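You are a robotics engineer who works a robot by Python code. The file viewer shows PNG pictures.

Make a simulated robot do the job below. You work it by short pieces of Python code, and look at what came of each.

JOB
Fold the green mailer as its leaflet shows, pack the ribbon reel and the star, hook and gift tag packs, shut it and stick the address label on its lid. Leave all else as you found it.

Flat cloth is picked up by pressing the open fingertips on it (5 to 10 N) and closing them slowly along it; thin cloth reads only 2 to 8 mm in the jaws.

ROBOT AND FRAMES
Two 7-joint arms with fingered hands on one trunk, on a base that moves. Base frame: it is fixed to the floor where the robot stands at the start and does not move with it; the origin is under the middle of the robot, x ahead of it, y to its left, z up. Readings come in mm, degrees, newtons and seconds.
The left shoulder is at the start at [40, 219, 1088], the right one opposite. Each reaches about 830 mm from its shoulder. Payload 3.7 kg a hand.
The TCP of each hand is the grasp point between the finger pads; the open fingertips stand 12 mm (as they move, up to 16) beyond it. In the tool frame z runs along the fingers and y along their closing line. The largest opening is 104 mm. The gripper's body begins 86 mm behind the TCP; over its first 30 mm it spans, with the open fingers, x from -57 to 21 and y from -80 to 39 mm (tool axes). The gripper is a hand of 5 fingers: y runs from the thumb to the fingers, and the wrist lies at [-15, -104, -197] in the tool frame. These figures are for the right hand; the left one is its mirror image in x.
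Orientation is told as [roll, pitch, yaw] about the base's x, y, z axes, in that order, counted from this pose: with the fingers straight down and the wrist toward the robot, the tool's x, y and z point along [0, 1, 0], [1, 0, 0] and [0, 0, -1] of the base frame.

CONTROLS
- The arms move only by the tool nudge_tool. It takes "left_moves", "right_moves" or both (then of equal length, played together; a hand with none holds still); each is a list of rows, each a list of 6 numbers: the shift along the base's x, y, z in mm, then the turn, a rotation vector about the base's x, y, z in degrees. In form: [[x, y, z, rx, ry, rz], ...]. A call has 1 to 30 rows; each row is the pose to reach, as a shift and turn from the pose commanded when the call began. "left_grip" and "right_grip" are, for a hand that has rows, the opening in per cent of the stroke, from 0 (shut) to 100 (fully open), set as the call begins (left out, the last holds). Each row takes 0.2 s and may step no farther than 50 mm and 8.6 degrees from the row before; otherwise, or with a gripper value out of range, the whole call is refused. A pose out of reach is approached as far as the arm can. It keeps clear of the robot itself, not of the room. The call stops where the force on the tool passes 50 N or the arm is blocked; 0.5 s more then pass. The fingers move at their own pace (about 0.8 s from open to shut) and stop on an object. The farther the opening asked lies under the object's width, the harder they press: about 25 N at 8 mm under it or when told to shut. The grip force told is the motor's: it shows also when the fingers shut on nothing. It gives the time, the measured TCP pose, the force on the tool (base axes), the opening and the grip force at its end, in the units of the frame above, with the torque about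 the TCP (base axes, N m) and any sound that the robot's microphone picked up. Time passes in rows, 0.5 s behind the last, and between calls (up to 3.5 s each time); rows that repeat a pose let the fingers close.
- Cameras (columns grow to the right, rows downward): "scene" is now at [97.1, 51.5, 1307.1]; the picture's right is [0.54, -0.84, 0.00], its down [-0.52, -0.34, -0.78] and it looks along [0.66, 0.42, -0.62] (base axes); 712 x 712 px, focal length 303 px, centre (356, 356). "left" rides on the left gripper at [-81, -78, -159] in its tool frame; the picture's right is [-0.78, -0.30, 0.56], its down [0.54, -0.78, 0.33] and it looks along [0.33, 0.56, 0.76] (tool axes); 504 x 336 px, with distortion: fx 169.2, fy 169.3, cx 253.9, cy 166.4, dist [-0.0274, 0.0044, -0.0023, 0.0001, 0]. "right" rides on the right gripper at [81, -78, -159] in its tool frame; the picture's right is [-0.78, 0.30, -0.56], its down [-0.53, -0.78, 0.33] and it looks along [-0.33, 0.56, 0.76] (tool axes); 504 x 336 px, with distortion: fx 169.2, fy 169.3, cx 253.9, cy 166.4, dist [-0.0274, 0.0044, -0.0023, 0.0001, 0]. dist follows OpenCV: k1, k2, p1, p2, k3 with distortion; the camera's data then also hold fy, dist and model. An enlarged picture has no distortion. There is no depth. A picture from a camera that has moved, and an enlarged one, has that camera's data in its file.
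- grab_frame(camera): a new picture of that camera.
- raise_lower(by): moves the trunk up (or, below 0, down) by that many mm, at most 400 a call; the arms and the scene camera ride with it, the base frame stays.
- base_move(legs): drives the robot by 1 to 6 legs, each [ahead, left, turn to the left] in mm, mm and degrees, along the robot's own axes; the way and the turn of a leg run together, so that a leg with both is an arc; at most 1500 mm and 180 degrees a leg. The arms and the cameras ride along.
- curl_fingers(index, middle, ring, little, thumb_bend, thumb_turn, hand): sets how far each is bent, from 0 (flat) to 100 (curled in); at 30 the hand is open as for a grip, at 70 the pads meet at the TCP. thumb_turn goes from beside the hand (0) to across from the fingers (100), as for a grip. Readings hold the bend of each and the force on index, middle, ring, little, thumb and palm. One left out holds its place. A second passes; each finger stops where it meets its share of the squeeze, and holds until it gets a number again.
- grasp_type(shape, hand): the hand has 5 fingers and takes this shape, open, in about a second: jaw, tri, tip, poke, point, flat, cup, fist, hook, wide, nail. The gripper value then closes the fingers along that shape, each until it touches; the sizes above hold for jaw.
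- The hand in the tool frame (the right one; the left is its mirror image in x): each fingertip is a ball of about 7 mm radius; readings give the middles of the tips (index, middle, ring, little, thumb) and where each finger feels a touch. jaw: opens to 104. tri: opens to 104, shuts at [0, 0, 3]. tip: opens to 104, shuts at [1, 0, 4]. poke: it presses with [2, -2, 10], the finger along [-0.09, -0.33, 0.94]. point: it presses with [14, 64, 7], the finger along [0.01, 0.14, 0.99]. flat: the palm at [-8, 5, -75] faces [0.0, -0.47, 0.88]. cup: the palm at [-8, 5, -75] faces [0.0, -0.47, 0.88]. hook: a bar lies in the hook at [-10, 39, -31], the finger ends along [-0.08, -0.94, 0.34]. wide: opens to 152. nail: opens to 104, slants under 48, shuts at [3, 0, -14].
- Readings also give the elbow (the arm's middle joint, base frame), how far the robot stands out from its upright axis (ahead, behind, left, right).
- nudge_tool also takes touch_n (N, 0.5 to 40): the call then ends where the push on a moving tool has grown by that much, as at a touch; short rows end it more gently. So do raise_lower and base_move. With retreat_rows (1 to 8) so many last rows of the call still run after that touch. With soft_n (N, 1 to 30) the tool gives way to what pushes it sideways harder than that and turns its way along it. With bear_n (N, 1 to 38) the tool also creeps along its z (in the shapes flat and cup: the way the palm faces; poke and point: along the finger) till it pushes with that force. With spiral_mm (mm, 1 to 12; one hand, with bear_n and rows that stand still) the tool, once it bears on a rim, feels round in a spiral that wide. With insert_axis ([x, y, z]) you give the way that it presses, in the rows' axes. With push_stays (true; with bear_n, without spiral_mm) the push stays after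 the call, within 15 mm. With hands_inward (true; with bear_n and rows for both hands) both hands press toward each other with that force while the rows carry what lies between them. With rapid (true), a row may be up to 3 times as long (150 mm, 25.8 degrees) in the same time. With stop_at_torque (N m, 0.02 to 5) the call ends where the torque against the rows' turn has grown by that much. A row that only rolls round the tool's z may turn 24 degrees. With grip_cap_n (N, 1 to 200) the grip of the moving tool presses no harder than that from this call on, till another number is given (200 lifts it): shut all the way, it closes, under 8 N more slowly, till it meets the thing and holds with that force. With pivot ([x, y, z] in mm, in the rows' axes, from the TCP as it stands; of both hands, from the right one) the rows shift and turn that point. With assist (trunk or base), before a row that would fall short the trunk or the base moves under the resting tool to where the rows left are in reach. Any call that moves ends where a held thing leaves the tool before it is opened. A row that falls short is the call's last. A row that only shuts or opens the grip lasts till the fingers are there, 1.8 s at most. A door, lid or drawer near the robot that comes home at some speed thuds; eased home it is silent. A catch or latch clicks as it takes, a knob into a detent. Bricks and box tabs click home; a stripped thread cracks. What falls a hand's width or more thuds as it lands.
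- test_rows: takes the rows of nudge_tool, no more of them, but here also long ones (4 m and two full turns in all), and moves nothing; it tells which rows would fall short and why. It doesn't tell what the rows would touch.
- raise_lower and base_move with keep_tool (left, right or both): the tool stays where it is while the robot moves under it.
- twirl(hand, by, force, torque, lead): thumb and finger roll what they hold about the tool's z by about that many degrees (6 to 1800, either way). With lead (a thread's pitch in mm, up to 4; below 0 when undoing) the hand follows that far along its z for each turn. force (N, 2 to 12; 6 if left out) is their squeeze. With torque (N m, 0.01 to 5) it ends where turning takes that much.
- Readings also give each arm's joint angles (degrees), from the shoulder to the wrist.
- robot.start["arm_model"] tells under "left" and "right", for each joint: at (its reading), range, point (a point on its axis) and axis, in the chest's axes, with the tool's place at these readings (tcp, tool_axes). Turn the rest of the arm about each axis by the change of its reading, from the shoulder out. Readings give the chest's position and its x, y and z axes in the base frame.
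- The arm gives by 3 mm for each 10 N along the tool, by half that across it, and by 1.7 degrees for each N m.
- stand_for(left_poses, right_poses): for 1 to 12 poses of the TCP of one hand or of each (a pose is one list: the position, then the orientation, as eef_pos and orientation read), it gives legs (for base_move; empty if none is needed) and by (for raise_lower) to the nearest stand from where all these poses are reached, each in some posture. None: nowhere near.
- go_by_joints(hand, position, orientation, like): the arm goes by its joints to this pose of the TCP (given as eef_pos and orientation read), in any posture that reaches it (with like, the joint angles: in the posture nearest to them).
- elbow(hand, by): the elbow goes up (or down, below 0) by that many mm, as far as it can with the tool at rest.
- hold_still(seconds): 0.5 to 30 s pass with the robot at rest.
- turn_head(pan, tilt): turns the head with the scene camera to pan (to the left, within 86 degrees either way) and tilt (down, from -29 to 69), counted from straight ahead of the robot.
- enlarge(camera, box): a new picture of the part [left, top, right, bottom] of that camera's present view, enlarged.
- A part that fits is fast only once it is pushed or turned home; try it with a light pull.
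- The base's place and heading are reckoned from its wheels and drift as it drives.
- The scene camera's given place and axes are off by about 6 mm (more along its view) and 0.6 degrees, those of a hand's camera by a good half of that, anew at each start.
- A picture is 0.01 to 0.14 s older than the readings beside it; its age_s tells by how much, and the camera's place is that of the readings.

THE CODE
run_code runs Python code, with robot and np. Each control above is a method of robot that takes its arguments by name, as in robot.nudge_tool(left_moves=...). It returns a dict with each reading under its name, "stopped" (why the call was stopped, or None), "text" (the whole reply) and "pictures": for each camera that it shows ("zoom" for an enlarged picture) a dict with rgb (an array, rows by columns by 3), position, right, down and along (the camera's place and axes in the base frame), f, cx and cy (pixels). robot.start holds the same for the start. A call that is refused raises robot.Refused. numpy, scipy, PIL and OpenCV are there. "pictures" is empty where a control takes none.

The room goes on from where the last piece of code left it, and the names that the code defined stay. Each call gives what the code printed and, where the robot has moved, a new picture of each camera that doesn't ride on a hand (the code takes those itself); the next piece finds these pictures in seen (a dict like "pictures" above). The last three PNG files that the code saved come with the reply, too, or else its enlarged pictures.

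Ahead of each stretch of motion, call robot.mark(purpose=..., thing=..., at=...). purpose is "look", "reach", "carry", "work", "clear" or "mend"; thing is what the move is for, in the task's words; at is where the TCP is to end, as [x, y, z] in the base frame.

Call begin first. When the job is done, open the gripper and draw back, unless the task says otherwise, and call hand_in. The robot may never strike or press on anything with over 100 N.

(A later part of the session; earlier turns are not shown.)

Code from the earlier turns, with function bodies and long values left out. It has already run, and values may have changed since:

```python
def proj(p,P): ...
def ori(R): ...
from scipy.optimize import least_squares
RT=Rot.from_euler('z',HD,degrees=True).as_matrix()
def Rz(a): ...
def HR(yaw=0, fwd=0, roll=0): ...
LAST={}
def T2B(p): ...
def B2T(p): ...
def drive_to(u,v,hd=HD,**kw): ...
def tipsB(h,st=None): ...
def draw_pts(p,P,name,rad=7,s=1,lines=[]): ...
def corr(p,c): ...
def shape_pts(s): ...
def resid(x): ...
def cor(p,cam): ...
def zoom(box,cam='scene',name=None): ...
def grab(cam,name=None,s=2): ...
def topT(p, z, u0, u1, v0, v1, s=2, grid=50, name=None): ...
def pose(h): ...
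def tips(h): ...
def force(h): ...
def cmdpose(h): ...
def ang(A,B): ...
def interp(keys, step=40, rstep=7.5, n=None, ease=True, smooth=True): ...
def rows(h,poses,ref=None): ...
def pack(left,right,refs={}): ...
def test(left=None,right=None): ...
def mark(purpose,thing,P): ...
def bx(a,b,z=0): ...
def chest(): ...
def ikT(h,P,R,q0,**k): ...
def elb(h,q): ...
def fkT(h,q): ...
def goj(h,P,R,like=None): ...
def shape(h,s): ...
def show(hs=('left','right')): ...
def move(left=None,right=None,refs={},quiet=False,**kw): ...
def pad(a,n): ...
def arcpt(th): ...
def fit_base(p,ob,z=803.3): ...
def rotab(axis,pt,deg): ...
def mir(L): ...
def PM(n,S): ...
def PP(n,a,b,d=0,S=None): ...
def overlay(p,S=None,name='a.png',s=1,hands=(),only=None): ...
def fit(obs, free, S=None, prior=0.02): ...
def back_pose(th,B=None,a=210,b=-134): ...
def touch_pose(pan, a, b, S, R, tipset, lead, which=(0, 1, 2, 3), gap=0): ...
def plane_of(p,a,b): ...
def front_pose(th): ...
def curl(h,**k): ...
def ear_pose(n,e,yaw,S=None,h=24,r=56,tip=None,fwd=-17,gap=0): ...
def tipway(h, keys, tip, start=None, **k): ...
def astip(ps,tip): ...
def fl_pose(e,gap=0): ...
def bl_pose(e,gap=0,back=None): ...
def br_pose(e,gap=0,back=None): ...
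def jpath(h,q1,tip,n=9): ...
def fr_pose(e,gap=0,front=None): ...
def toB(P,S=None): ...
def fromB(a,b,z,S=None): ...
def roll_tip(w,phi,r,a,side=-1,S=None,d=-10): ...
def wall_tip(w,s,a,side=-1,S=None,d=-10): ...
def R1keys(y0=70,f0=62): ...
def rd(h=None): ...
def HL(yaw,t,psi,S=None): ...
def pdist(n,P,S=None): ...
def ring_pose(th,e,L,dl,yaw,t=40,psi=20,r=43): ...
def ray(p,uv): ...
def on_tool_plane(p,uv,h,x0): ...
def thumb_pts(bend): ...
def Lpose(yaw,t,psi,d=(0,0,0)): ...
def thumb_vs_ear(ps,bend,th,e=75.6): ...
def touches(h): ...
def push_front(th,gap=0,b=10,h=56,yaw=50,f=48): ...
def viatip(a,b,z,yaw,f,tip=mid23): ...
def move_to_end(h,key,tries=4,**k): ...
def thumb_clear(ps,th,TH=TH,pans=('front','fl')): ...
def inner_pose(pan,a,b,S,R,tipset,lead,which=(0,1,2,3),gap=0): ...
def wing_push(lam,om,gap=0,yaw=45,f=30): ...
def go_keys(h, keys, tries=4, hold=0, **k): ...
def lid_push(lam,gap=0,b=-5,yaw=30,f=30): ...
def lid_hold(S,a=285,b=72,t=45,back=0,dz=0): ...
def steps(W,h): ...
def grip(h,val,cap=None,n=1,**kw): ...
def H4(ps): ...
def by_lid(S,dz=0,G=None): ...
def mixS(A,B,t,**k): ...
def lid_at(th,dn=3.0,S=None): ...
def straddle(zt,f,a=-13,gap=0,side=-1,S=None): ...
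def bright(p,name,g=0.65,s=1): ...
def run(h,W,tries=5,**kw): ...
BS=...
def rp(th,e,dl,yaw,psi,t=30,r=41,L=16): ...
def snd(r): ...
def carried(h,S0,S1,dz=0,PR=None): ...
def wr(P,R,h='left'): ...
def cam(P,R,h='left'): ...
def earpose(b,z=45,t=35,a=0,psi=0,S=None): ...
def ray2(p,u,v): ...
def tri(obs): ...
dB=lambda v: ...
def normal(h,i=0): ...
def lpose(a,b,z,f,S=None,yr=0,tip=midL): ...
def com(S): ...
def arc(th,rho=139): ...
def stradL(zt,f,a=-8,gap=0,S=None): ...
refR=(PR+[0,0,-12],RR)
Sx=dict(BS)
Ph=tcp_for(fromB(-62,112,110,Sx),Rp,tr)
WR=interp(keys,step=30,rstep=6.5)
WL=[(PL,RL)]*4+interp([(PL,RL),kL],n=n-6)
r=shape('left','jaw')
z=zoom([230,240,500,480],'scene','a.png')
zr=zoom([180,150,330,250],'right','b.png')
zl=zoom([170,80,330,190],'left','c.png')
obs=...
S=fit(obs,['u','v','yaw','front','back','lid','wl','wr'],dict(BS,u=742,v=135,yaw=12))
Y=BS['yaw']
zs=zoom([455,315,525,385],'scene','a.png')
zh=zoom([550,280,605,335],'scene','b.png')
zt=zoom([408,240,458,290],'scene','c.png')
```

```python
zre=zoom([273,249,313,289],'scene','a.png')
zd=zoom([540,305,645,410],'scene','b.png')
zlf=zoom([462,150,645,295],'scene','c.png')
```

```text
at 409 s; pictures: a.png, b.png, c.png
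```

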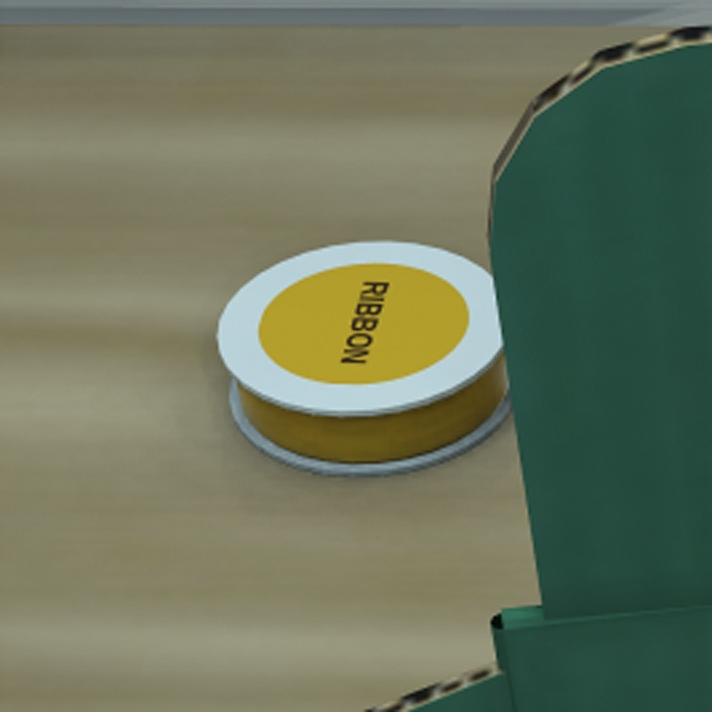

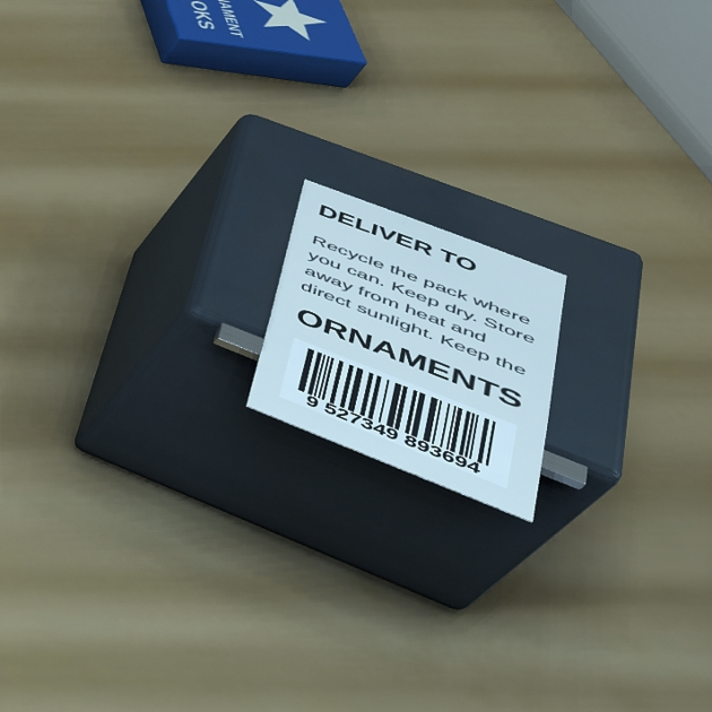

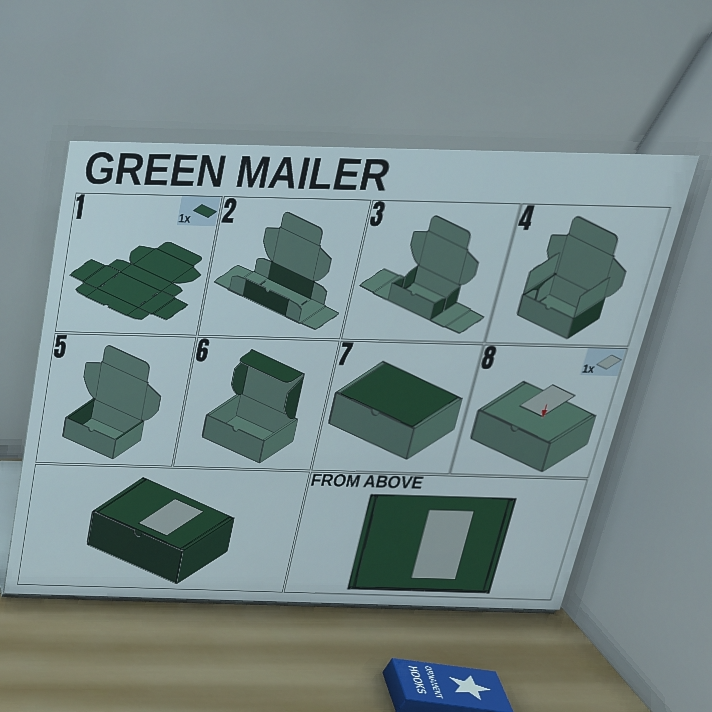

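```python
TZ=800.3
def cub(x,sx,sy,top):
    u,v,yaw,L,Wd,H=x;c,s=np.cos(np.radians(yaw)),np.sin(np.radians(yaw))
    return np.array([u+c*sx*L/2-s*sy*Wd/2,v+s*sx*L/2+c*sy*Wd/2,TZ+H*top])
def fitcub(obs,x0,fixL=None):
    def f(x): return np.r_[np.concatenate([proj(p,T2B(cub(x,sx,sy,t)))-uv for p,sx,sy,t,uv in obs]),(x[3]-fixL)*5 if fixL else 0]
    s=least_squares(f,x0);print(np.round(s.x,1),'res',np.round(s.fun,1));return s.x
# stars: long axis +x points to the far-left end
stars=fitcub([(zs,1,1,1,(129,225)),(zs,1,-1,1,(305,147)),(zs,-1,-1,1,(609,421)),(zs,-1,1,1,(428,510)),(zs,1,1,0,(112,262)),(zs,-1,1,0,(407,546)),(zs,-1,-1,0,(588,453))],[840,-172,25,100,52,13])
hooks=fitcub([(zh,1,1,1,(212,398)),(zh,1,-1,1,(166,260)),(zh,-1,-1,1,(513,306)),(zh,-1,1,1,(571,445)),(zh,1,1,0,(180,442)),(zh,-1,1,0,(532,491)),(zh,1,-1,0,(133,307))],[975,-450,80,80,45,15])
# tags: near-right end known, edges give the direction
def f(x):
    x=np.r_[x[:3],80,x[3:]]
    r=[proj(zt,T2B(cub(x,-1,1,1)))-(495,416),proj(zt,T2B(cub(x,-1,-1,1)))-(577,307),proj(zt,T2B(cub(x,-1,1,0)))-(484,460)]
    for (sy,t,uv) in ((1,1,(210,322)),(-1,1,(240,197)),(1,0,(198,364))):
        a=proj(zt,T2B(cub(x,-1,sy,t)));b=proj(zt,T2B(cub(x,1,sy,t)));d=(b-a)/np.linalg.norm(b-a);e=np.array(uv)-a;r.append([d[0]*e[1]-d[1]*e[0]])
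    return np.concatenate(r)
s=least_squares(f,[1195,-95,60,50,15]);print(np.round(s.x,1),np.round(s.fun,1));tags=np.r_[s.x[:3],80,s.x[3:]]
# reel
def f(x):
    r=[]
    for h,pts in ((x[3],[(218,333),(240,287),(300,251),(380,240),(460,253),(330,412),(250,387),(440,392),(490,358)]),(0,[(229,402),(270,456),(350,477),(440,462),(500,425)])):
        for uv in pts:
            o,d=ray(zre,uv);p=o+d*(TZ+h-o[2])/d[2];r.append(np.hypot(p[0]-x[0],p[1]-x[1])-x[2])
    return r
s=least_squares(f,[1160,345,29,16]);print(np.round(s.x,1),np.round(s.fun,1));reel=s.x
# dispenser
def fitd():
    obs=[(zd,-1,1,1,(188,317)),(zd,1,1,1,(243,113)),(zd,1,-1,1,(645,258)),(zd,-1,-1,1,(622,482)),(zd,-1,1,0,(74,447)),(zd,-1,-1,0,(462,612)),(zd,1,1,0,(134,254))]
    return fitcub(obs,[820,-420,-35,120,140,90])
disp=fitd()
for uv in [(305,179),(567,275),(533,522),(246,406)]:
    o,d=ray(zd,uv);print(np.round(o+d*(TZ+disp[5]+2-o[2])/d[2],1))
```

```text
[ 834.9 -170.6   27.5   99.6   57.3   12.9] res [-0.6  0.5 -0.5  0.2  1.1 -1.6 -0.3  0.9  1.1 -0.7 -0.1 -0.6 -0.7  1.3  0. ]
[ 976.1 -453.1   77.4   69.4   44.4   13. ] res [ 0.7 -1.6 -0.4  0.4 -1.2  0.3  0.2  0.3 -0.9  0.6  0.9  0.4  0.7 -0.3  0. ]
[1196.7  -97.    57.6   49.5   11.1] [ 0.3  0.7 -0.  -0.6 -0.4  0.2 -0.6  0.5 -0.3]
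[1161.4  343.1   28.1   14.8] [-0.4 -0.1  0.4 -0.2  0.3  0.6 -0.  -0.1 -0.3 -0.  -0.2  0.3 -0.1 -0.1]
[ 780.6 -375.8  -34.2  108.   118.9   71.5] res [ 0.4 -4.1  0.8  1.  -2.3 -0.5 -0.4  1.6 -0.2  1.3  1.8  1.1 -0.1 -0.5  0. ]
[ 825.7 -360.5  873.8]
[ 782.8 -423.8  873.8]
[ 687.7 -358.3  873.8]
[ 730.6 -294.9  873.8]
at 409 s; pictures: none, as the robot has not moved
```

```python
zb=zoom([255,470,455,640],'scene','a.png')
zb2=zoom([360,80,504,290],'left','b.png')
print(LAST['stands out'],LAST['robot x, y, heading'])
def sf(left=None,right=None):
    kw={}
    for h,ps in (('left',left),('right',right)):
        if ps: kw[h+'_poses']=[[float(x) for x in np.r_[T2B(P),ori(RT@R)]] for P,R in ps]
    r=robot.stand_for(**kw);print(r['text'] if isinstance(r,dict) and 'text' in r else r);return r
sf(left=[(np.array([1161,343,814.]),HR(0,0))])
sf(right=[(np.array([1197,-97,813.]),HR(-32.4,0))])
```

```text
[528.0, 340.0, 454.0, 286.0] [104.6, 274.6, 34.6]
legs: [[150.0, 0.0, 0.0], [0.0, 0.0, -60.0]]
by: 0.0
legs: [[150.0, -75.0, 0.0], [0.0, 0.0, 60.0]]
by: -100.0
at 411 s; pictures: scene, a.png, b.png
```

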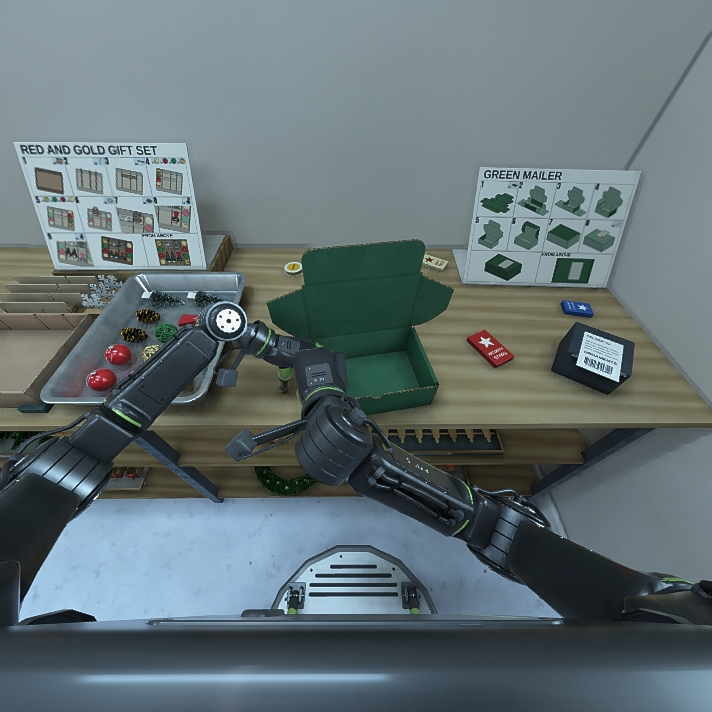

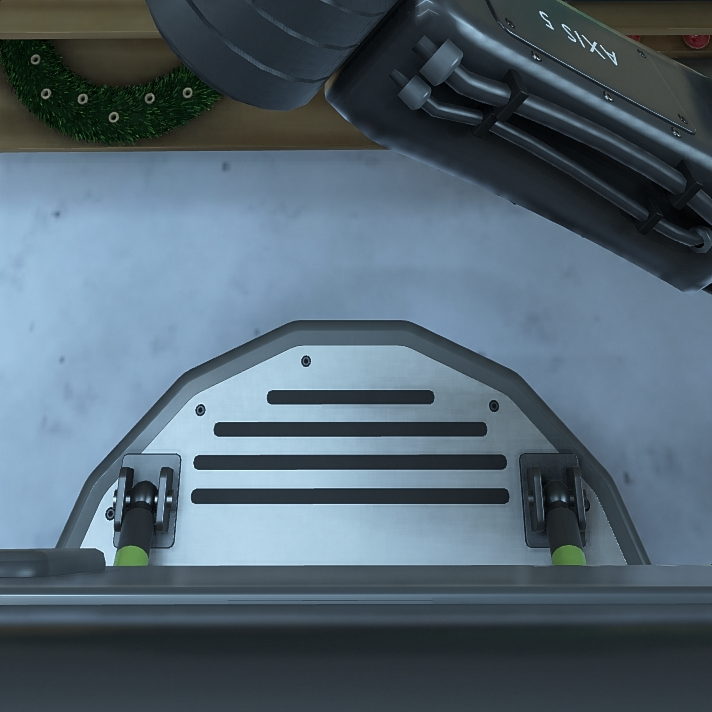

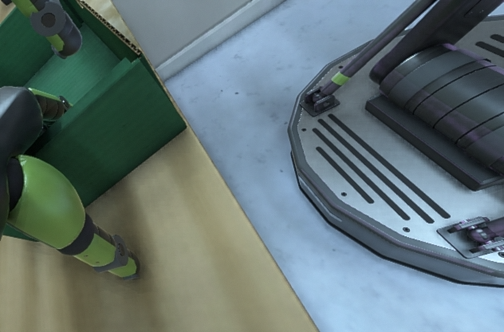

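```python
x,y,h=LAST['robot x, y, heading'];c0=B2T([x,y,0]);print(c0)
for a,b in [((268,397),(373,202)),((434,397),(317,147)),((306,361),(344,194))]:
    X,e=tri([(zb,*a),(zb2,*b)]);print(np.round(B2T(X)-c0),np.round(e,1))
zpl=B2T(X)[2]
def onT(p,uv,z):
    o,d=ray(p,uv);return o+d*(z-o[2])/d[2]
for zz in (zpl,zpl-30):
    print([int(np.linalg.norm((onT(zb,uv,zz)-c0)[:2])) for uv in [(297,321),(408,321),(186,371),(520,371),(95,470),(612,470)]],np.round(onT(zb,(350,321),zz)-c0))
for zz in (100,150,200,250): print(zz,np.round(onT(zb,(200,151),zz)))
for q_ in [(np.array([1161,343,814.]),HR(0,0),'left'),(np.array([1197,-97,813.]),HR(-32.4,0),'right')]:
    pass
```

```text
[244.9 162.4   0. ]
[202.  70. 260.] [0.4 0.4]
[201. -70. 253.] [0.5 0.5]
[228.  39. 255.] [0.5 0.5]
[261, 260, 262, 261, 260, 259] [256.   1. 255.]
[265, 264, 267, 265, 265, 265] [260.   1. 225.]
100 [683. 326. 100.]
150 [670. 319. 150.]
200 [657. 313. 200.]
250 [644. 307. 250.]
at 411 s; pictures: none, as the robot has not moved
```

```python
def stand():
    x,y,h=LAST['robot x, y, heading'];c=B2T([x,y,0]);return np.array([c[0],c[1],h-35.6])
def ride(k,s0,s1):
    M=Rz(s1[2]-s0[2]);return M@(np.array(k[0],float)-[s0[0],s0[1],0])+[s1[0],s1[1],0],M@k[1]
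def ikat(h,k,s,q0,dz=0):
    kk=ride(k,s,stand());q,e=ikT(h,kk[0]-[0,0,dz],kk[1],q0);el=ride((elb(h,q),np.eye(3)),stand(),s)[0]+[0,0,dz]
    return np.round(q).astype(int).tolist(),round(e,1),np.round(el).tolist()
print(stand())
A=np.array([385,160,-17.]);B=np.array([385,40,30.])
qL=[50,20,-40,50,40,-70,-20];qR=[50,20,-40,50,40,-70,-20]
for hd in (-25,-10,5):
    k=(np.array([1161,343,813.]),HR(hd,0));print('reel',hd,wr(*k),ikat('left',k,A,qL),ikat('left',(k[0]+[0,0,60],k[1]),A,qL))
for hd in (-90,-70,-50):
    k=(fromB(-8,45,14),HR(Y+hd,0));print('reel in',hd,wr(*k),ikat('left',k,A,[30,38,-40,105,76,-67,-40]),ikat('left',(k[0]+[-20,100,100],k[1]),A,[30,38,-40,105,76,-67,-40]))
for nm,k in [('stars',(np.array([835,-171,813.]),HR(117.5,0))),('stars2',(np.array([835,-171,813.]),HR(-62.5,0))),('hooks',(np.array([976,-453,813.]),HR(-12.6,0))),('tags',(np.array([1197,-97,813.]),HR(-32.4,0))),('in90',(fromB(-8,-38,14),HR(Y+90,0))),('in90b',(fromB(-8,45,30),HR(Y+90,0))),('in45',(fromB(-8,45,30),HR(Y+45,0))),('in0',(fromB(-5,-30,30),HR(Y,0))),('over',(fromB(-30,-100,110),HR(Y+80,0)))]:
    print(nm,wr(*k,'right'),ikat('right',k,B,[30,38,-40,105,76,-67,-40]),ikat('right',k,B,qR))
for uv in [(1,594),(562,610)]: print('board foot',np.round(onT(zlf,uv,TZ+3)))
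o,d=ray(zlf,(70,141));f0=onT(zlf,(1,594),TZ+3);f1=onT(zlf,(562,610),TZ+3);e=(f1-f0)/np.linalg.norm(f1-f0);t=np.dot(f0-o,e)/np.dot(d,e);print('board top left',np.round(o+t*d))
print('plate',np.round(onT(zt,(628,132),TZ+4)),np.round(onT(zt,(710,425),TZ+2)))
```

```text
[244.9 162.4  -1. ]
reel -25 [1073.  401. 1010.] ([61, 27, -26, 29, 51, -53, -26], np.float64(0.0), [781.0, 414.0, 1043.0]) ([62, 30, -26, 39, 49, -61, -19], np.float64(0.0), [781.0, 431.0, 1052.0])
reel -10 [1061.  376. 1010.] ([57, 27, -28, 39, 37, -53, 2], np.float64(0.0), [771.0, 421.0, 1024.0]) ([59, 30, -27, 47, 36, -63, 4], np.float64(0.0), [775.0, 433.0, 1037.0])
reel 5 [1056.  349. 1010.] ([56, 26, -29, 42, 24, -57, 24], np.float64(0.0), [769.0, 413.0, 1018.0]) ([58, 28, -28, 50, 24, -66, 24], np.float64(0.0), [774.0, 423.0, 1032.0])
reel in -90 [ 719.  280. 1014.] ([12, 44, -36, 132, 50, -71, -9], np.float64(0.0), [616.0, 544.0, 939.0]) ([30, 86, -44, 141, 90, -49, -15], np.float64(19.8), [614.0, 653.0, 1142.0])
reel in -70 [ 683.  272. 1014.] ([2, 34, -29, 138, 30, -79, 6], np.float64(0.0), [567.0, 517.0, 901.0]) ([34, 86, -48, 141, 80, -48, 8], np.float64(44.1), [615.0, 653.0, 1143.0])
reel in -50 [ 652.  253. 1014.] ([-4, 25, -30, 141, 9, -87, 19], np.float64(0.0), [526.0, 479.0, 874.0]) ([37, 80, -48, 141, 69, -60, 34], np.float64(66.9), [634.0, 641.0, 1118.0])
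stars [ 896. -256. 1010.] ([26, 95, -61, 102, 132, -56, -104], np.float64(0.0), [699.0, -394.0, 1178.0]) ([38, 94, -72, 102, 131, -57, -104], np.float64(0.0), [697.0, -396.0, 1174.0])
stars2 [ 774.  -86. 1010.] ([4, 71, -32, 131, 34, -112, 139], np.float64(0.0), [705.0, -367.0, 1056.0]) ([4, 71, -32, 131, 34, -112, 139], np.float64(0.0), [705.0, -367.0, 1056.0])
hooks [ 871. -445. 1010.] ([-15, 42, 57, 80, 40, -69, -7], np.float64(0.0), [604.0, -340.0, 946.0]) ([-5, 37, 63, 80, 32, -75, -15], np.float64(0.0), [628.0, -304.0, 924.0])
tags [1101.  -54. 1010.] ([60, 35, -43, 37, 21, -66, 63], np.float64(0.0), [826.0, -151.0, 1044.0]) ([57, 33, -31, 37, 12, -67, 60], np.float64(0.0), [822.0, -142.0, 1033.0])
in90 [ 769.   -7. 1014.] ([15, 51, -36, 128, 62, -66, -19], np.float64(0.0), [716.0, -292.0, 969.0]) ([17, 52, -38, 128, 62, -65, -18], np.float64(0.0), [720.0, -294.0, 974.0])
in90b [ 755.   75. 1030.] ([26, 35, -44, 123, 54, -76, -11], np.float64(0.0), [733.0, -201.0, 932.0]) ([27, 35, -44, 123, 54, -75, -10], np.float64(0.0), [736.0, -202.0, 934.0])
in45 [ 675.   81. 1030.] ([15, 23, -43, 133, 12, -92, 30], np.float64(0.1), [669.0, -173.0, 884.0]) ([11, 19, -39, 133, 10, -93, 24], np.float64(0.0), [644.0, -164.0, 871.0])
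in0 [ 638.   69. 1030.] ([-1, 9, -35, 138, -25, -108, 44], np.float64(0.0), [560.0, -150.0, 851.0]) ([53, 38, -89, 138, 19, -112, 109], np.float64(0.1), [806.0, -171.0, 1009.0])
over [ 740.  -76. 1110.] ([4, 58, -7, 141, 77, -77, -10], np.float64(16.3), [698.0, -338.0, 1000.0]) ([3, 43, 1, 141, 73, -93, -14], np.float64(16.3), [672.0, -294.0, 938.0])
board foot [1093. -166.  803.]
board foot [1073. -591.  803.]
board top left [1237. -173. 1066.]
plate [1279. -175.  804.] [1164. -169.  802.]
at 411 s; pictures: none, as the robot has not moved
```

```python
B1=np.array([372,45,8.]);B2=np.array([388,35,30.]);S0=stand()
q0=[30,38,-40,105,76,-67,-40]
for nm,k in [('stars',(np.array([835,-171,813.]),HR(117.5,0))),('stars up',(np.array([835,-185,915.]),HR(117.5,0))),('hooks',(np.array([976,-453,813.]),HR(-12.6,0))),('hooks up',(np.array([976,-453,900.]),HR(-12.6,0))),('in90',(fromB(-8,-38,14),HR(Y+90,0))),('in90b',(fromB(-8,45,30),HR(Y+90,0))),('in45',(fromB(-8,45,30),HR(Y+45,0))),('in0',(fromB(-5,-30,30),HR(Y,0))),('over',(fromB(-30,-100,100),HR(Y+80,0))),('over0',(fromB(-20,-120,100),HR(Y+20,0)))]:
    print(nm,wr(*k,'right'),ikat('right',k,B1,q0))
for hd in (-90,-70,-50):
    k=(fromB(-8,45,14),HR(Y+hd,0));print('reel in',hd,wr(*k),ikat('left',k,B1,q0),ikat('left',(k[0]+[-20,100,88],k[1]),B1,q0))
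LA=(np.array([880,440,915.]),HR(-10,0));L0=ride(LA,A,S0);LB=ride(LA,A,B1)
RB=(np.array([835,-190,915.]),HR(117.5,0));R0_=ride(RB,B1,S0);RA=ride(RB,B1,A)
print('left pre',L0[0],ori(L0[1]),ikat('left',L0,S0,LAST['left_joint angles']),'at B1',LB[0],ori(LB[1]))
print('right pre',R0_[0],ori(R0_[1]),ikat('right',R0_,S0,q0),'at A',RA[0])
```

```text
stars [ 896. -256. 1010.] ([37, 49, -37, 83, 95, -94, -89], np.float64(0.0), [626.0, -369.0, 1003.0])
stars up [ 896. -270. 1112.] ([45, 53, -33, 89, 102, -103, -80], np.float64(0.0), [636.0, -385.0, 1039.0])
hooks [ 871. -445. 1010.] ([26, 59, -17, 67, 52, -53, 12], np.float64(0.0), [579.0, -413.0, 1023.0])
hooks up [ 871. -445. 1097.] ([32, 65, -18, 74, 56, -63, 15], np.float64(0.0), [580.0, -430.0, 1059.0])
in90 [ 769.   -7. 1014.] ([36, 27, -52, 109, 66, -76, -32], np.float64(0.0), [647.0, -263.0, 939.0])
in90b [ 755.   75. 1030.] ([41, 14, -57, 104, 59, -78, -24], np.float64(0.0), [667.0, -190.0, 937.0])
in45 [ 675.   81. 1030.] ([25, 6, -53, 116, 17, -88, 16], np.float64(0.0), [594.0, -160.0, 884.0])
in0 [ 638.   69. 1030.] ([14, 3, -49, 123, -16, -104, 42], np.float64(0.0), [536.0, -149.0, 861.0])
over [ 740.  -76. 1100.] ([38, 39, -43, 127, 72, -82, -15], np.float64(0.0), [644.0, -324.0, 975.0])
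over0 [ 656.  -55. 1100.] ([21, 22, -34, 141, 21, -107, 30], np.float64(0.9), [588.0, -252.0, 895.0])
reel in -90 [ 719.  280. 1014.] ([32, 37, -47, 114, 71, -74, -35], np.float64(0.0), [507.0, 473.0, 952.0]) ([34, 55, -34, 121, 91, -80, -40], np.float64(0.0), [468.0, 540.0, 1018.0])
reel in -70 [ 683.  272. 1014.] ([24, 37, -42, 121, 54, -73, -14], np.float64(0.0), [478.0, 466.0, 933.0]) ([28, 58, -30, 129, 80, -72, -18], np.float64(0.0), [443.0, 548.0, 1020.0])
reel in -50 [ 652.  253. 1014.] ([15, 31, -37, 127, 35, -79, 4], np.float64(0.0), [451.0, 434.0, 902.0]) ([20, 55, -23, 136, 62, -76, 5], np.float64(0.0), [429.0, 536.0, 996.0])
left pre [643.5 568.  915. ] [0. 0. 6.] ([3, 33, 27, 126, 38, -100, 5], np.float64(0.0), [328.0, 564.0, 907.0]) at B1 [702.3 508.  915. ] [ 0.  0. 15.]
right pre [ 665.4 -142.1  915. ] [  0.    0.  108.5] ([45, 54, -33, 89, 102, -103, -81], np.float64(0.0), [437.0, -305.0, 1040.0]) at A [ 705.3 -248.7  915. ]
at 411 s; pictures: none, as the robot has not moved
```

```python
PR,RR=pose('right');PL,RL=pose('left')
WR=interp([(PR,RR),(np.array([655,120,925.]),HR(42,16)),R0_],step=42,rstep=7.5)
WL=[(PL,RL)]*3+interp([(PL,RL),(PL+[-2,4,50],RL),(PL+[-10,30,92],HR(-78,6)),(np.array([675,400,918.]),HR(-42,2)),L0],step=42,rstep=7.5)
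print(len(WR),len(WL));t=test(left=WL,right=WR)
if 'every row' in t['text']:
    mark('clear','mailer',L0[0])
    r=move(left=WL,right=WR,left_grip=76)
    if not r['stopped']: shape('right','jaw')
z=zoom([230,240,500,480],'scene','a.png')
overlay(z,BS,'b.png')
zt=zoom([408,240,458,290],'scene','c.png')
```

```text
17 21
TEST: every row is in reach
left fingertips at the last pose, as now bent (base frame): [[241.0, 869.0, 915.0], [230.0, 883.0, 913.0], [218.0, 895.0, 917.0], [207.0, 904.0, 936.0], [149.0, 795.0, 915.0]]
right fingertips at the last pose, as now bent (base frame): [[624.0, 269.0, 911.0], [633.0, 276.0, 961.0], [645.0, 287.0, 969.0], [654.0, 295.0, 976.0], [624.0, 264.0, 955.0]]
left P [642.4 566.1 915.1] ori [0.  0.  5.6] F [0.2 0.8 0.1] Tq [-0.02, 0.0, 0.01] w 78.2 ff [0.0, 0.1, 0.0, 0.1, 0.0, 0.1] q [8, 106, -30, 127, 54, -38, 62] elb [ 303.  690. 1245.]
right P [ 666.6 -143.3  913.5] ori [  0.2   0.  108. ] F [ 0.1 -0.4  1.1] Tq [0.02, -0.02, -0.01] w 0.0 ff [0.0, 0.0, 0.0, 0.0, 0.1, 0.1] q [46, 55, -35, 88, 103, -102, -81] elb [ 432. -310. 1048.]
None [33.0, 32.0, 38.0, 41.0, 33.0, 98.0] [[5.7, 54.2, 3.7], [-11.2, 55.5, 5.3], [-27.3, 49.2, 2.2], [-42.4, 47.7, -15.5], [-0.6, -56.0, 2.9]]
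at 420 s; pictures: scene, a.png, b.png, c.png
```

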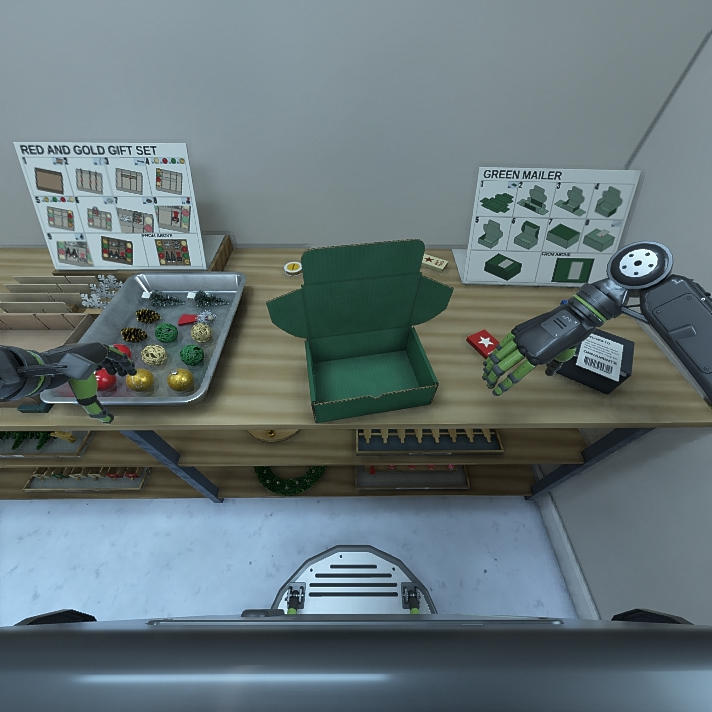

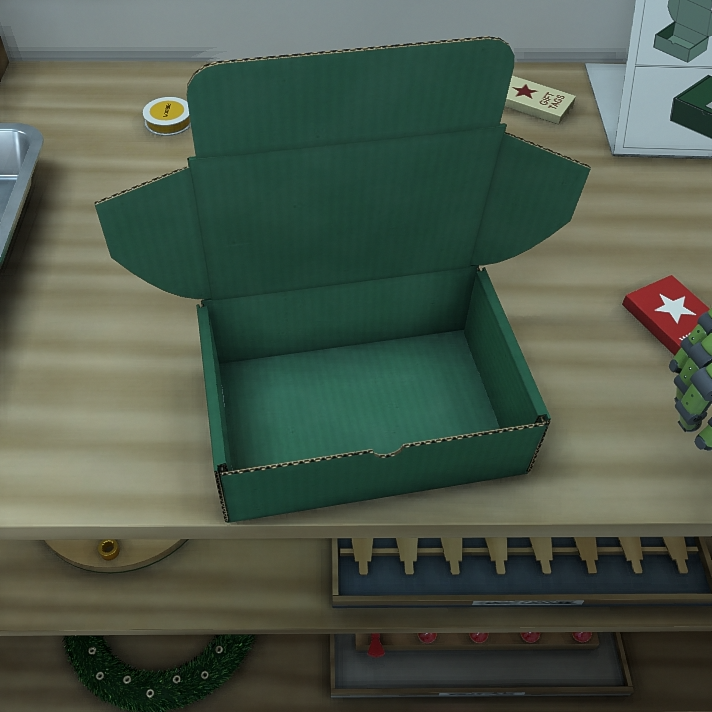

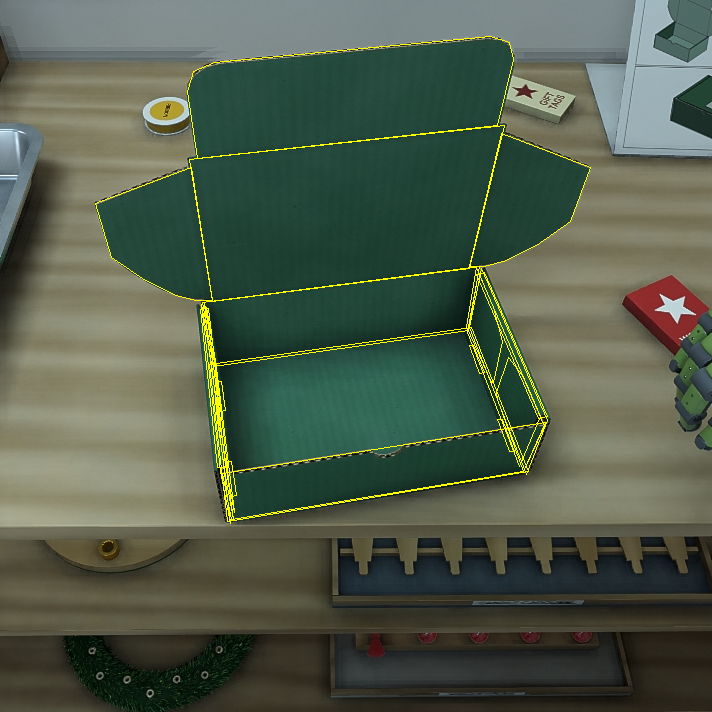

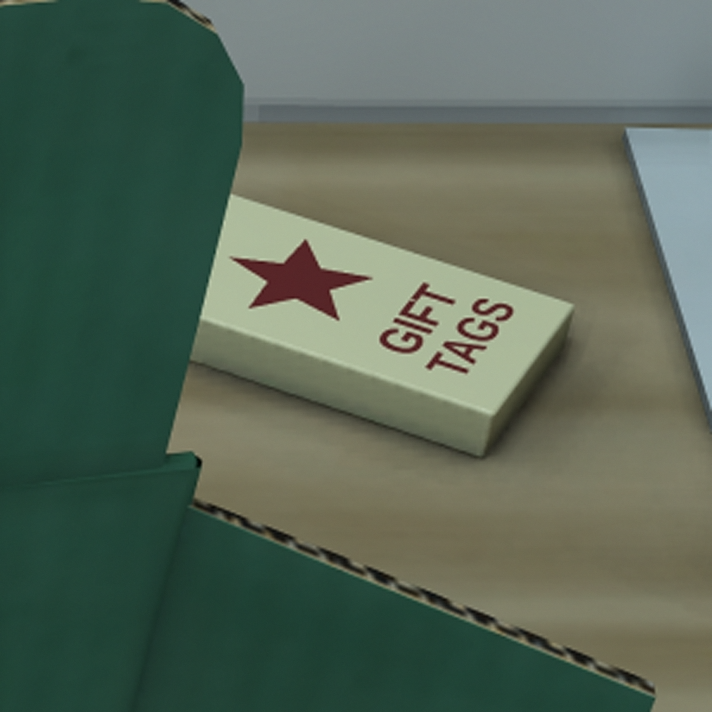

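```python
z0=zoom([298,370,338,420],'scene','c.png');bright(z0,'c.png')
mark('reach','ribbon reel',np.array([1161,343,813.]))
r=drive_to(A[0],A[1],A[2]+35.6);snd(r);print(r['stopped'],stand());show()
p=grab('scene','s0.png',1)
uv=proj(p,T2B([1161.4,343.1,TZ+8]));print(uv)
zre=zoom([uv[0]-22,uv[1]-22,uv[0]+22,uv[1]+22],'scene','a.png')
pl=grab('left','b.png',2)
```

```text
[]
None [388.2 163.2 -16.6]
left P [876.8 441.  916.7] ori [  0.1  -0.1 -10.2] F [ 0.2  0.4 -0.3] Tq [-0.03, -0.01, 0.03] w 78.2 ff [0.1, 0.1, 0.0, 0.0, 0.0, 0.1] q [8, 106, -30, 127, 54, -38, 62] elb [ 585.  656. 1246.]
right P [ 704.8 -247.9  913.6] ori [ 0.3  0.  92.2] F [-1.1 -0.5  0.6] Tq [-0.05, 0.01, 0.03] w 97.8 ff [0.1, 0.0, 0.1, 0.0, 0.0, 0.0] q [46, 55, -35, 88, 103, -102, -81] elb [ 440. -343. 1043.]
[204.8 318. ]
at 422 s; pictures: scene, s0.png, a.png, b.png
```

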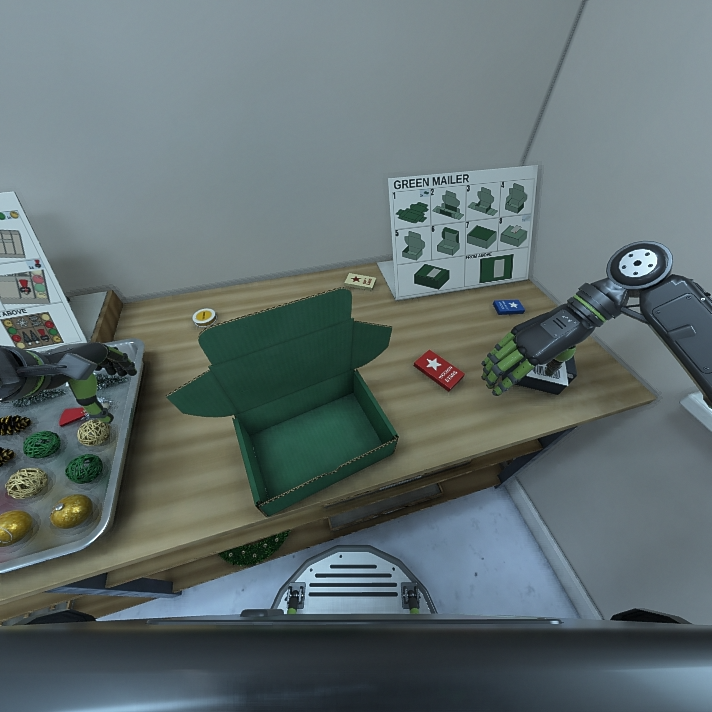

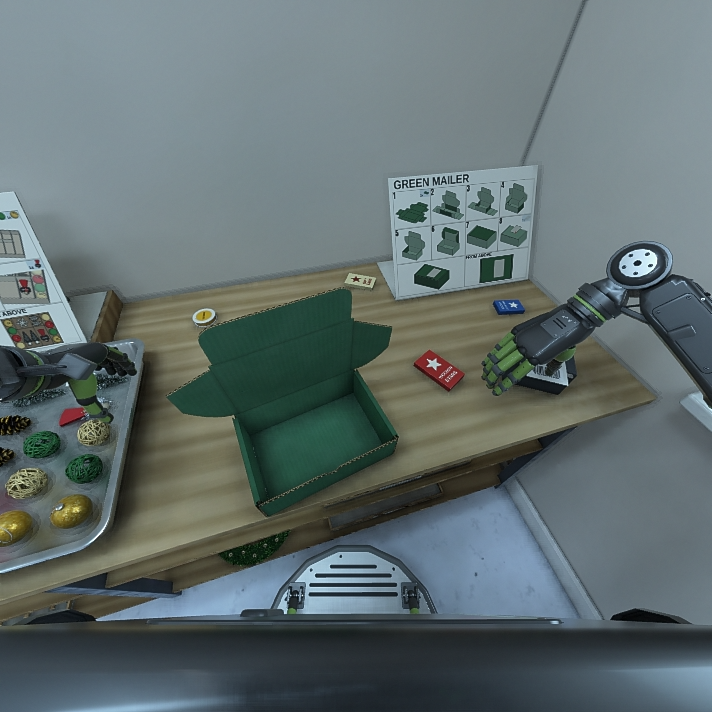

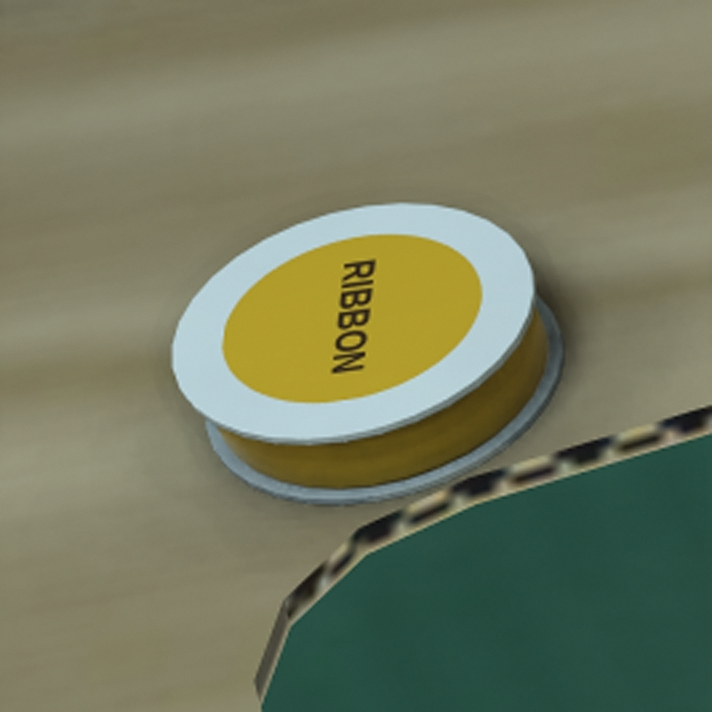

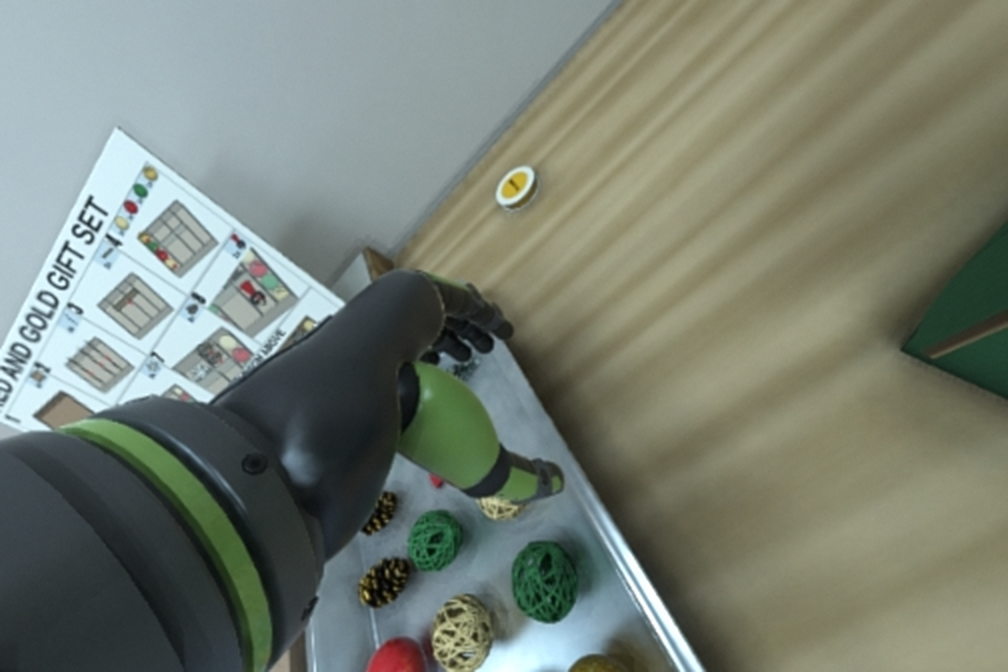

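```python
def f(x):
    r=[]
    for h,pts in ((x[3],[(172,358),(200,285),(280,226),(400,203),(500,230),(535,285),(490,375),(400,423),(290,443),(205,418)]),(0,[(206,430),(250,487),(335,505),(440,481),(530,422),(563,355)])):
        for uv in pts:
            p=onT(zre,uv,TZ+h);r.append(np.hypot(p[0]-x[0],p[1]-x[1])-x[2])
    return r
s=least_squares(f,reel);print(np.round(s.x,1),np.round(s.fun,1));reel=s.x
uv=proj(p,T2B([1197,-97,TZ+6]));zt=zoom([uv[0]-24,uv[1]-24,uv[0]+24,uv[1]+24],'scene','a.png')
def grasp(c,hd,z,xo=0): R=HR(hd,0);return np.array([c[0],c[1],z])-R@[xo,0,0],R
g=grasp(reel,-12,TZ+13,xo=2);pre=(g[0]+[0,0,42],g[1])
W=interp([pose('left'),(np.array([1060,375,900.]),g[1]),pre],step=42)
t=test(left=W+[g])
if 'every row' in t['text']:
    r=move(left=W,left_grip=76)
    pl=grab('left','b.png',2);draw_pts(pl,[T2B([reel[0]+28*np.cos(a),reel[1]+28*np.sin(a),TZ+15]) for a in np.arange(0,6.28,0.785)],'b.png',s=2)
    print(LAST['left_fingertips'])
```

```text
[1164.2  343.5   28.5   13.9] [-0.6  0.2  1.  -0.2 -0.6 -0.   0.7 -0.   0.3 -0.2 -0.4 -0.   0.3 -0.2 -0.1 -0.2]
TEST: every row is in reach
left fingertips at the last pose, as now bent (base frame): [[792.0, 969.0, 809.0], [785.0, 984.0, 809.0], [780.0, 1000.0, 813.0], [775.0, 1014.0, 827.0], [704.0, 937.0, 810.0]]
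left P [1163.3  339.8  855.8] ori [  0.1   0.1 -12.1] F [0.  0.2 0.2] Tq [0.0, 0.0, -0.01] w 78.2 ff [0.1, 0.1, 0.0, 0.1, 0.1, 0.0] q [61, 30, -34, 42, 42, -58, 2] elb [ 775.  436. 1046.]
[[-5.1, 45.6, 4.2], [10.6, 46.3, 3.3], [27.1, 47.5, 0.3], [41.7, 47.7, -13.3], [-0.4, -46.3, 3.3]]
at 424 s; pictures: scene, a.png, b.png
```

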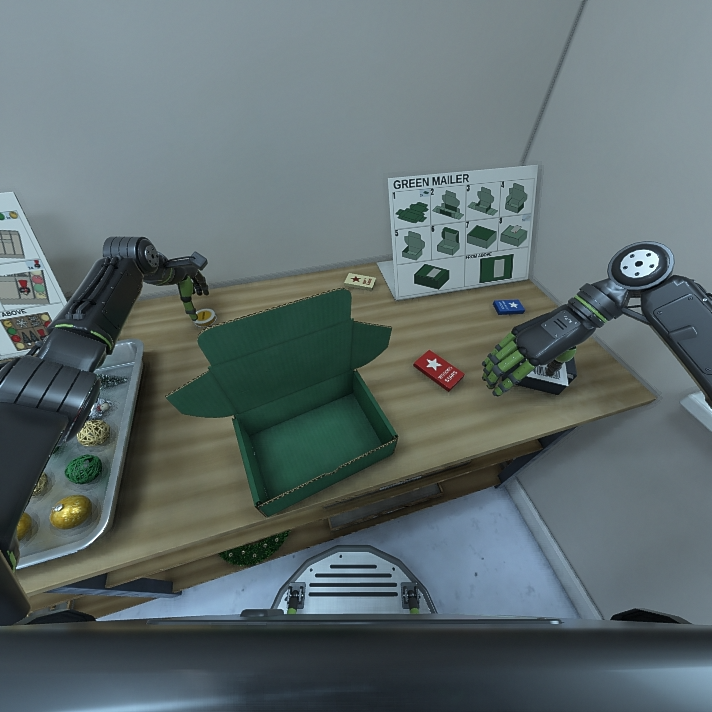

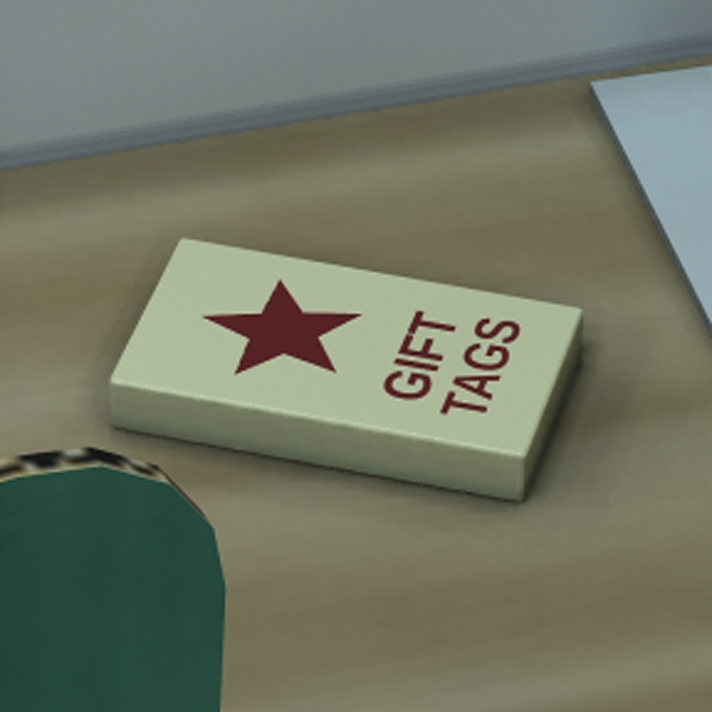

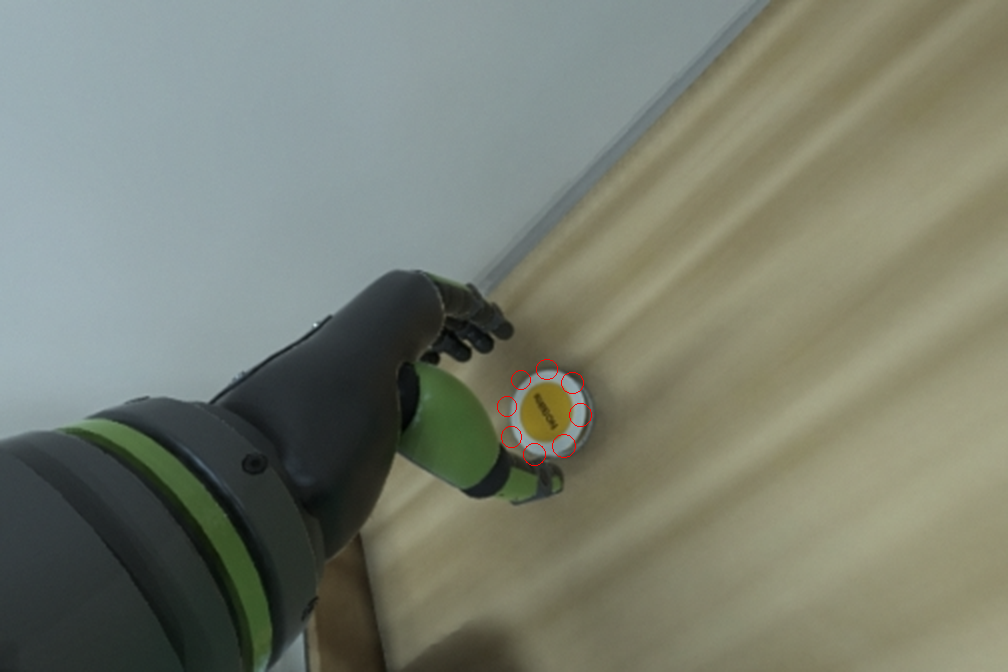

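```python
tags=fitcub([(zt,1,1,1,(110,381)),(zt,1,-1,1,(181,237)),(zt,-1,-1,1,(584,309)),(zt,-1,1,1,(526,456)),(zt,1,1,0,(111,426)),(zt,-1,1,0,(523,502)),(zt,-1,-1,0,(579,352))],tags)
g=grasp(reel+[-1,-1,0,0],-12,TZ+13,xo=2)
mark('reach','ribbon reel',g[0])
r=move(left=interp([pose('left'),g],step=14))
r=grip('left',30,cap=12)
print(LAST['left_fingertips'])
zl=zoom([220,130,330,230],'left','a.png')
```

```text
[1198.9  -95.9   57.6   84.6   49.6   10.9] res [-0.1  0.1 -0.1  0.6 -0.4 -1.  -0.5  0.2  0.1  0.1 -0.3 -0.8  1.4  0.8  0. ]
left P [1165.7  340.7  824.3] ori [ -0.1   0.5 -12. ] F [ 2.6 -0.1 16.8] Tq [0.11, 0.88, -0.01] w 78.2 ff [0.1, 0.1, 0.0, 0.0, 17.1, 0.1] q [60, 28, -34, 35, 43, -53, -1] elb [ 777.  420. 1043.]
None t 428.6 w 31.8 gf 0.1
left P [1164.5  341.2  826.9] ori [ -0.3  -0.2 -12.1] F [-1.3  0.4 19.1] Tq [0.06, 0.55, -0.01] w 31.8 ff [0.0, 0.0, 0.0, 0.0, 19.4, 0.0] q [60, 28, -33, 36, 43, -52, -1] elb [ 772.  422. 1042.]
['left_touch: [-, -, -, -, [-4.7, -25.1, 11.0]]'] [0.0, 0.0, 0.0, 0.0, 19.4, 0.0] [59.0, 59.0, 58.0, 58.0, 57.0, 100.0] [0.6, -21.6, 1.3]
[[-5.4, 21.3, 4.5], [10.7, 22.8, 2.4], [27.0, 23.0, -0.2], [43.0, 25.0, -11.7], [0.6, -21.6, 1.3]]
at 429 s; pictures: scene, a.png
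```

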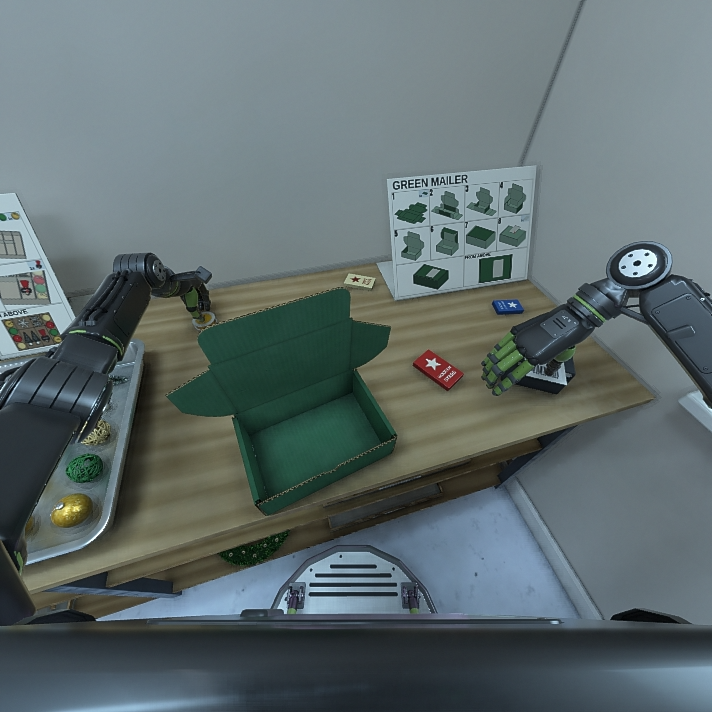

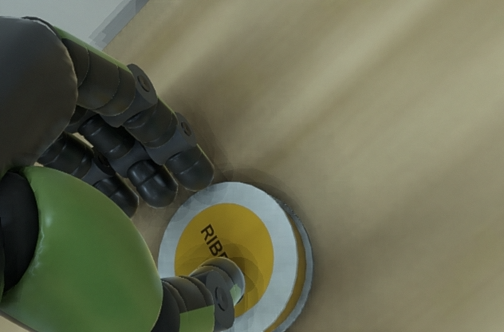

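```python
P,R=pose('left')
def circ(p,pts,z,x0):
    Q=np.array([onT(p,uv,z) for uv in pts]);s=least_squares(lambda x:np.hypot(Q[:,0]-x[0],Q[:,1]-x[1])-x[2],x0);return np.round(s.x,1),np.round(s.fun,1)
print(circ(zl,[(158,255),(172,212),(200,188),(235,182),(270,197),(292,232),(298,275),(287,312)],TZ+14,reel[:3]))
print(P,[np.round(B2T(t),1) for t in tipsB('left')])
uv=proj(seen['scene'],T2B([1161.4,343.1,TZ+8]));z2=zoom([uv[0]-22,uv[1]-26,uv[0]+22,uv[1]+18],'scene','b.png')
draw_pts(z2,[T2B([reel[0]+28*np.cos(a),reel[1]+28*np.sin(a),TZ+14]) for a in np.arange(0,6.28,0.785)],'b.png',s=1)
draw_pts(zl,[T2B([reel[0]+28*np.cos(a),reel[1]+28*np.sin(a),TZ+14]) for a in np.arange(0,6.28,0.785)]+list(tipsB('left')),'a.png',s=1)
```

```text
(array([1151.6,  342.3,   28.7]), array([-1. ,  0.8,  0.6, -0.1, -0.3, -0.7,  0.1,  0.6]))
[1164.5  341.2  826.9] [array([1184.3,  331.4,  822.5]), array([1189.1,  346.8,  824.5]), array([1192.7,  362.7,  827. ]), array([1198. ,  378. ,  838.5]), array([1143.6,  346.3,  825.5])]
at 429 s; pictures: b.png, a.png
```

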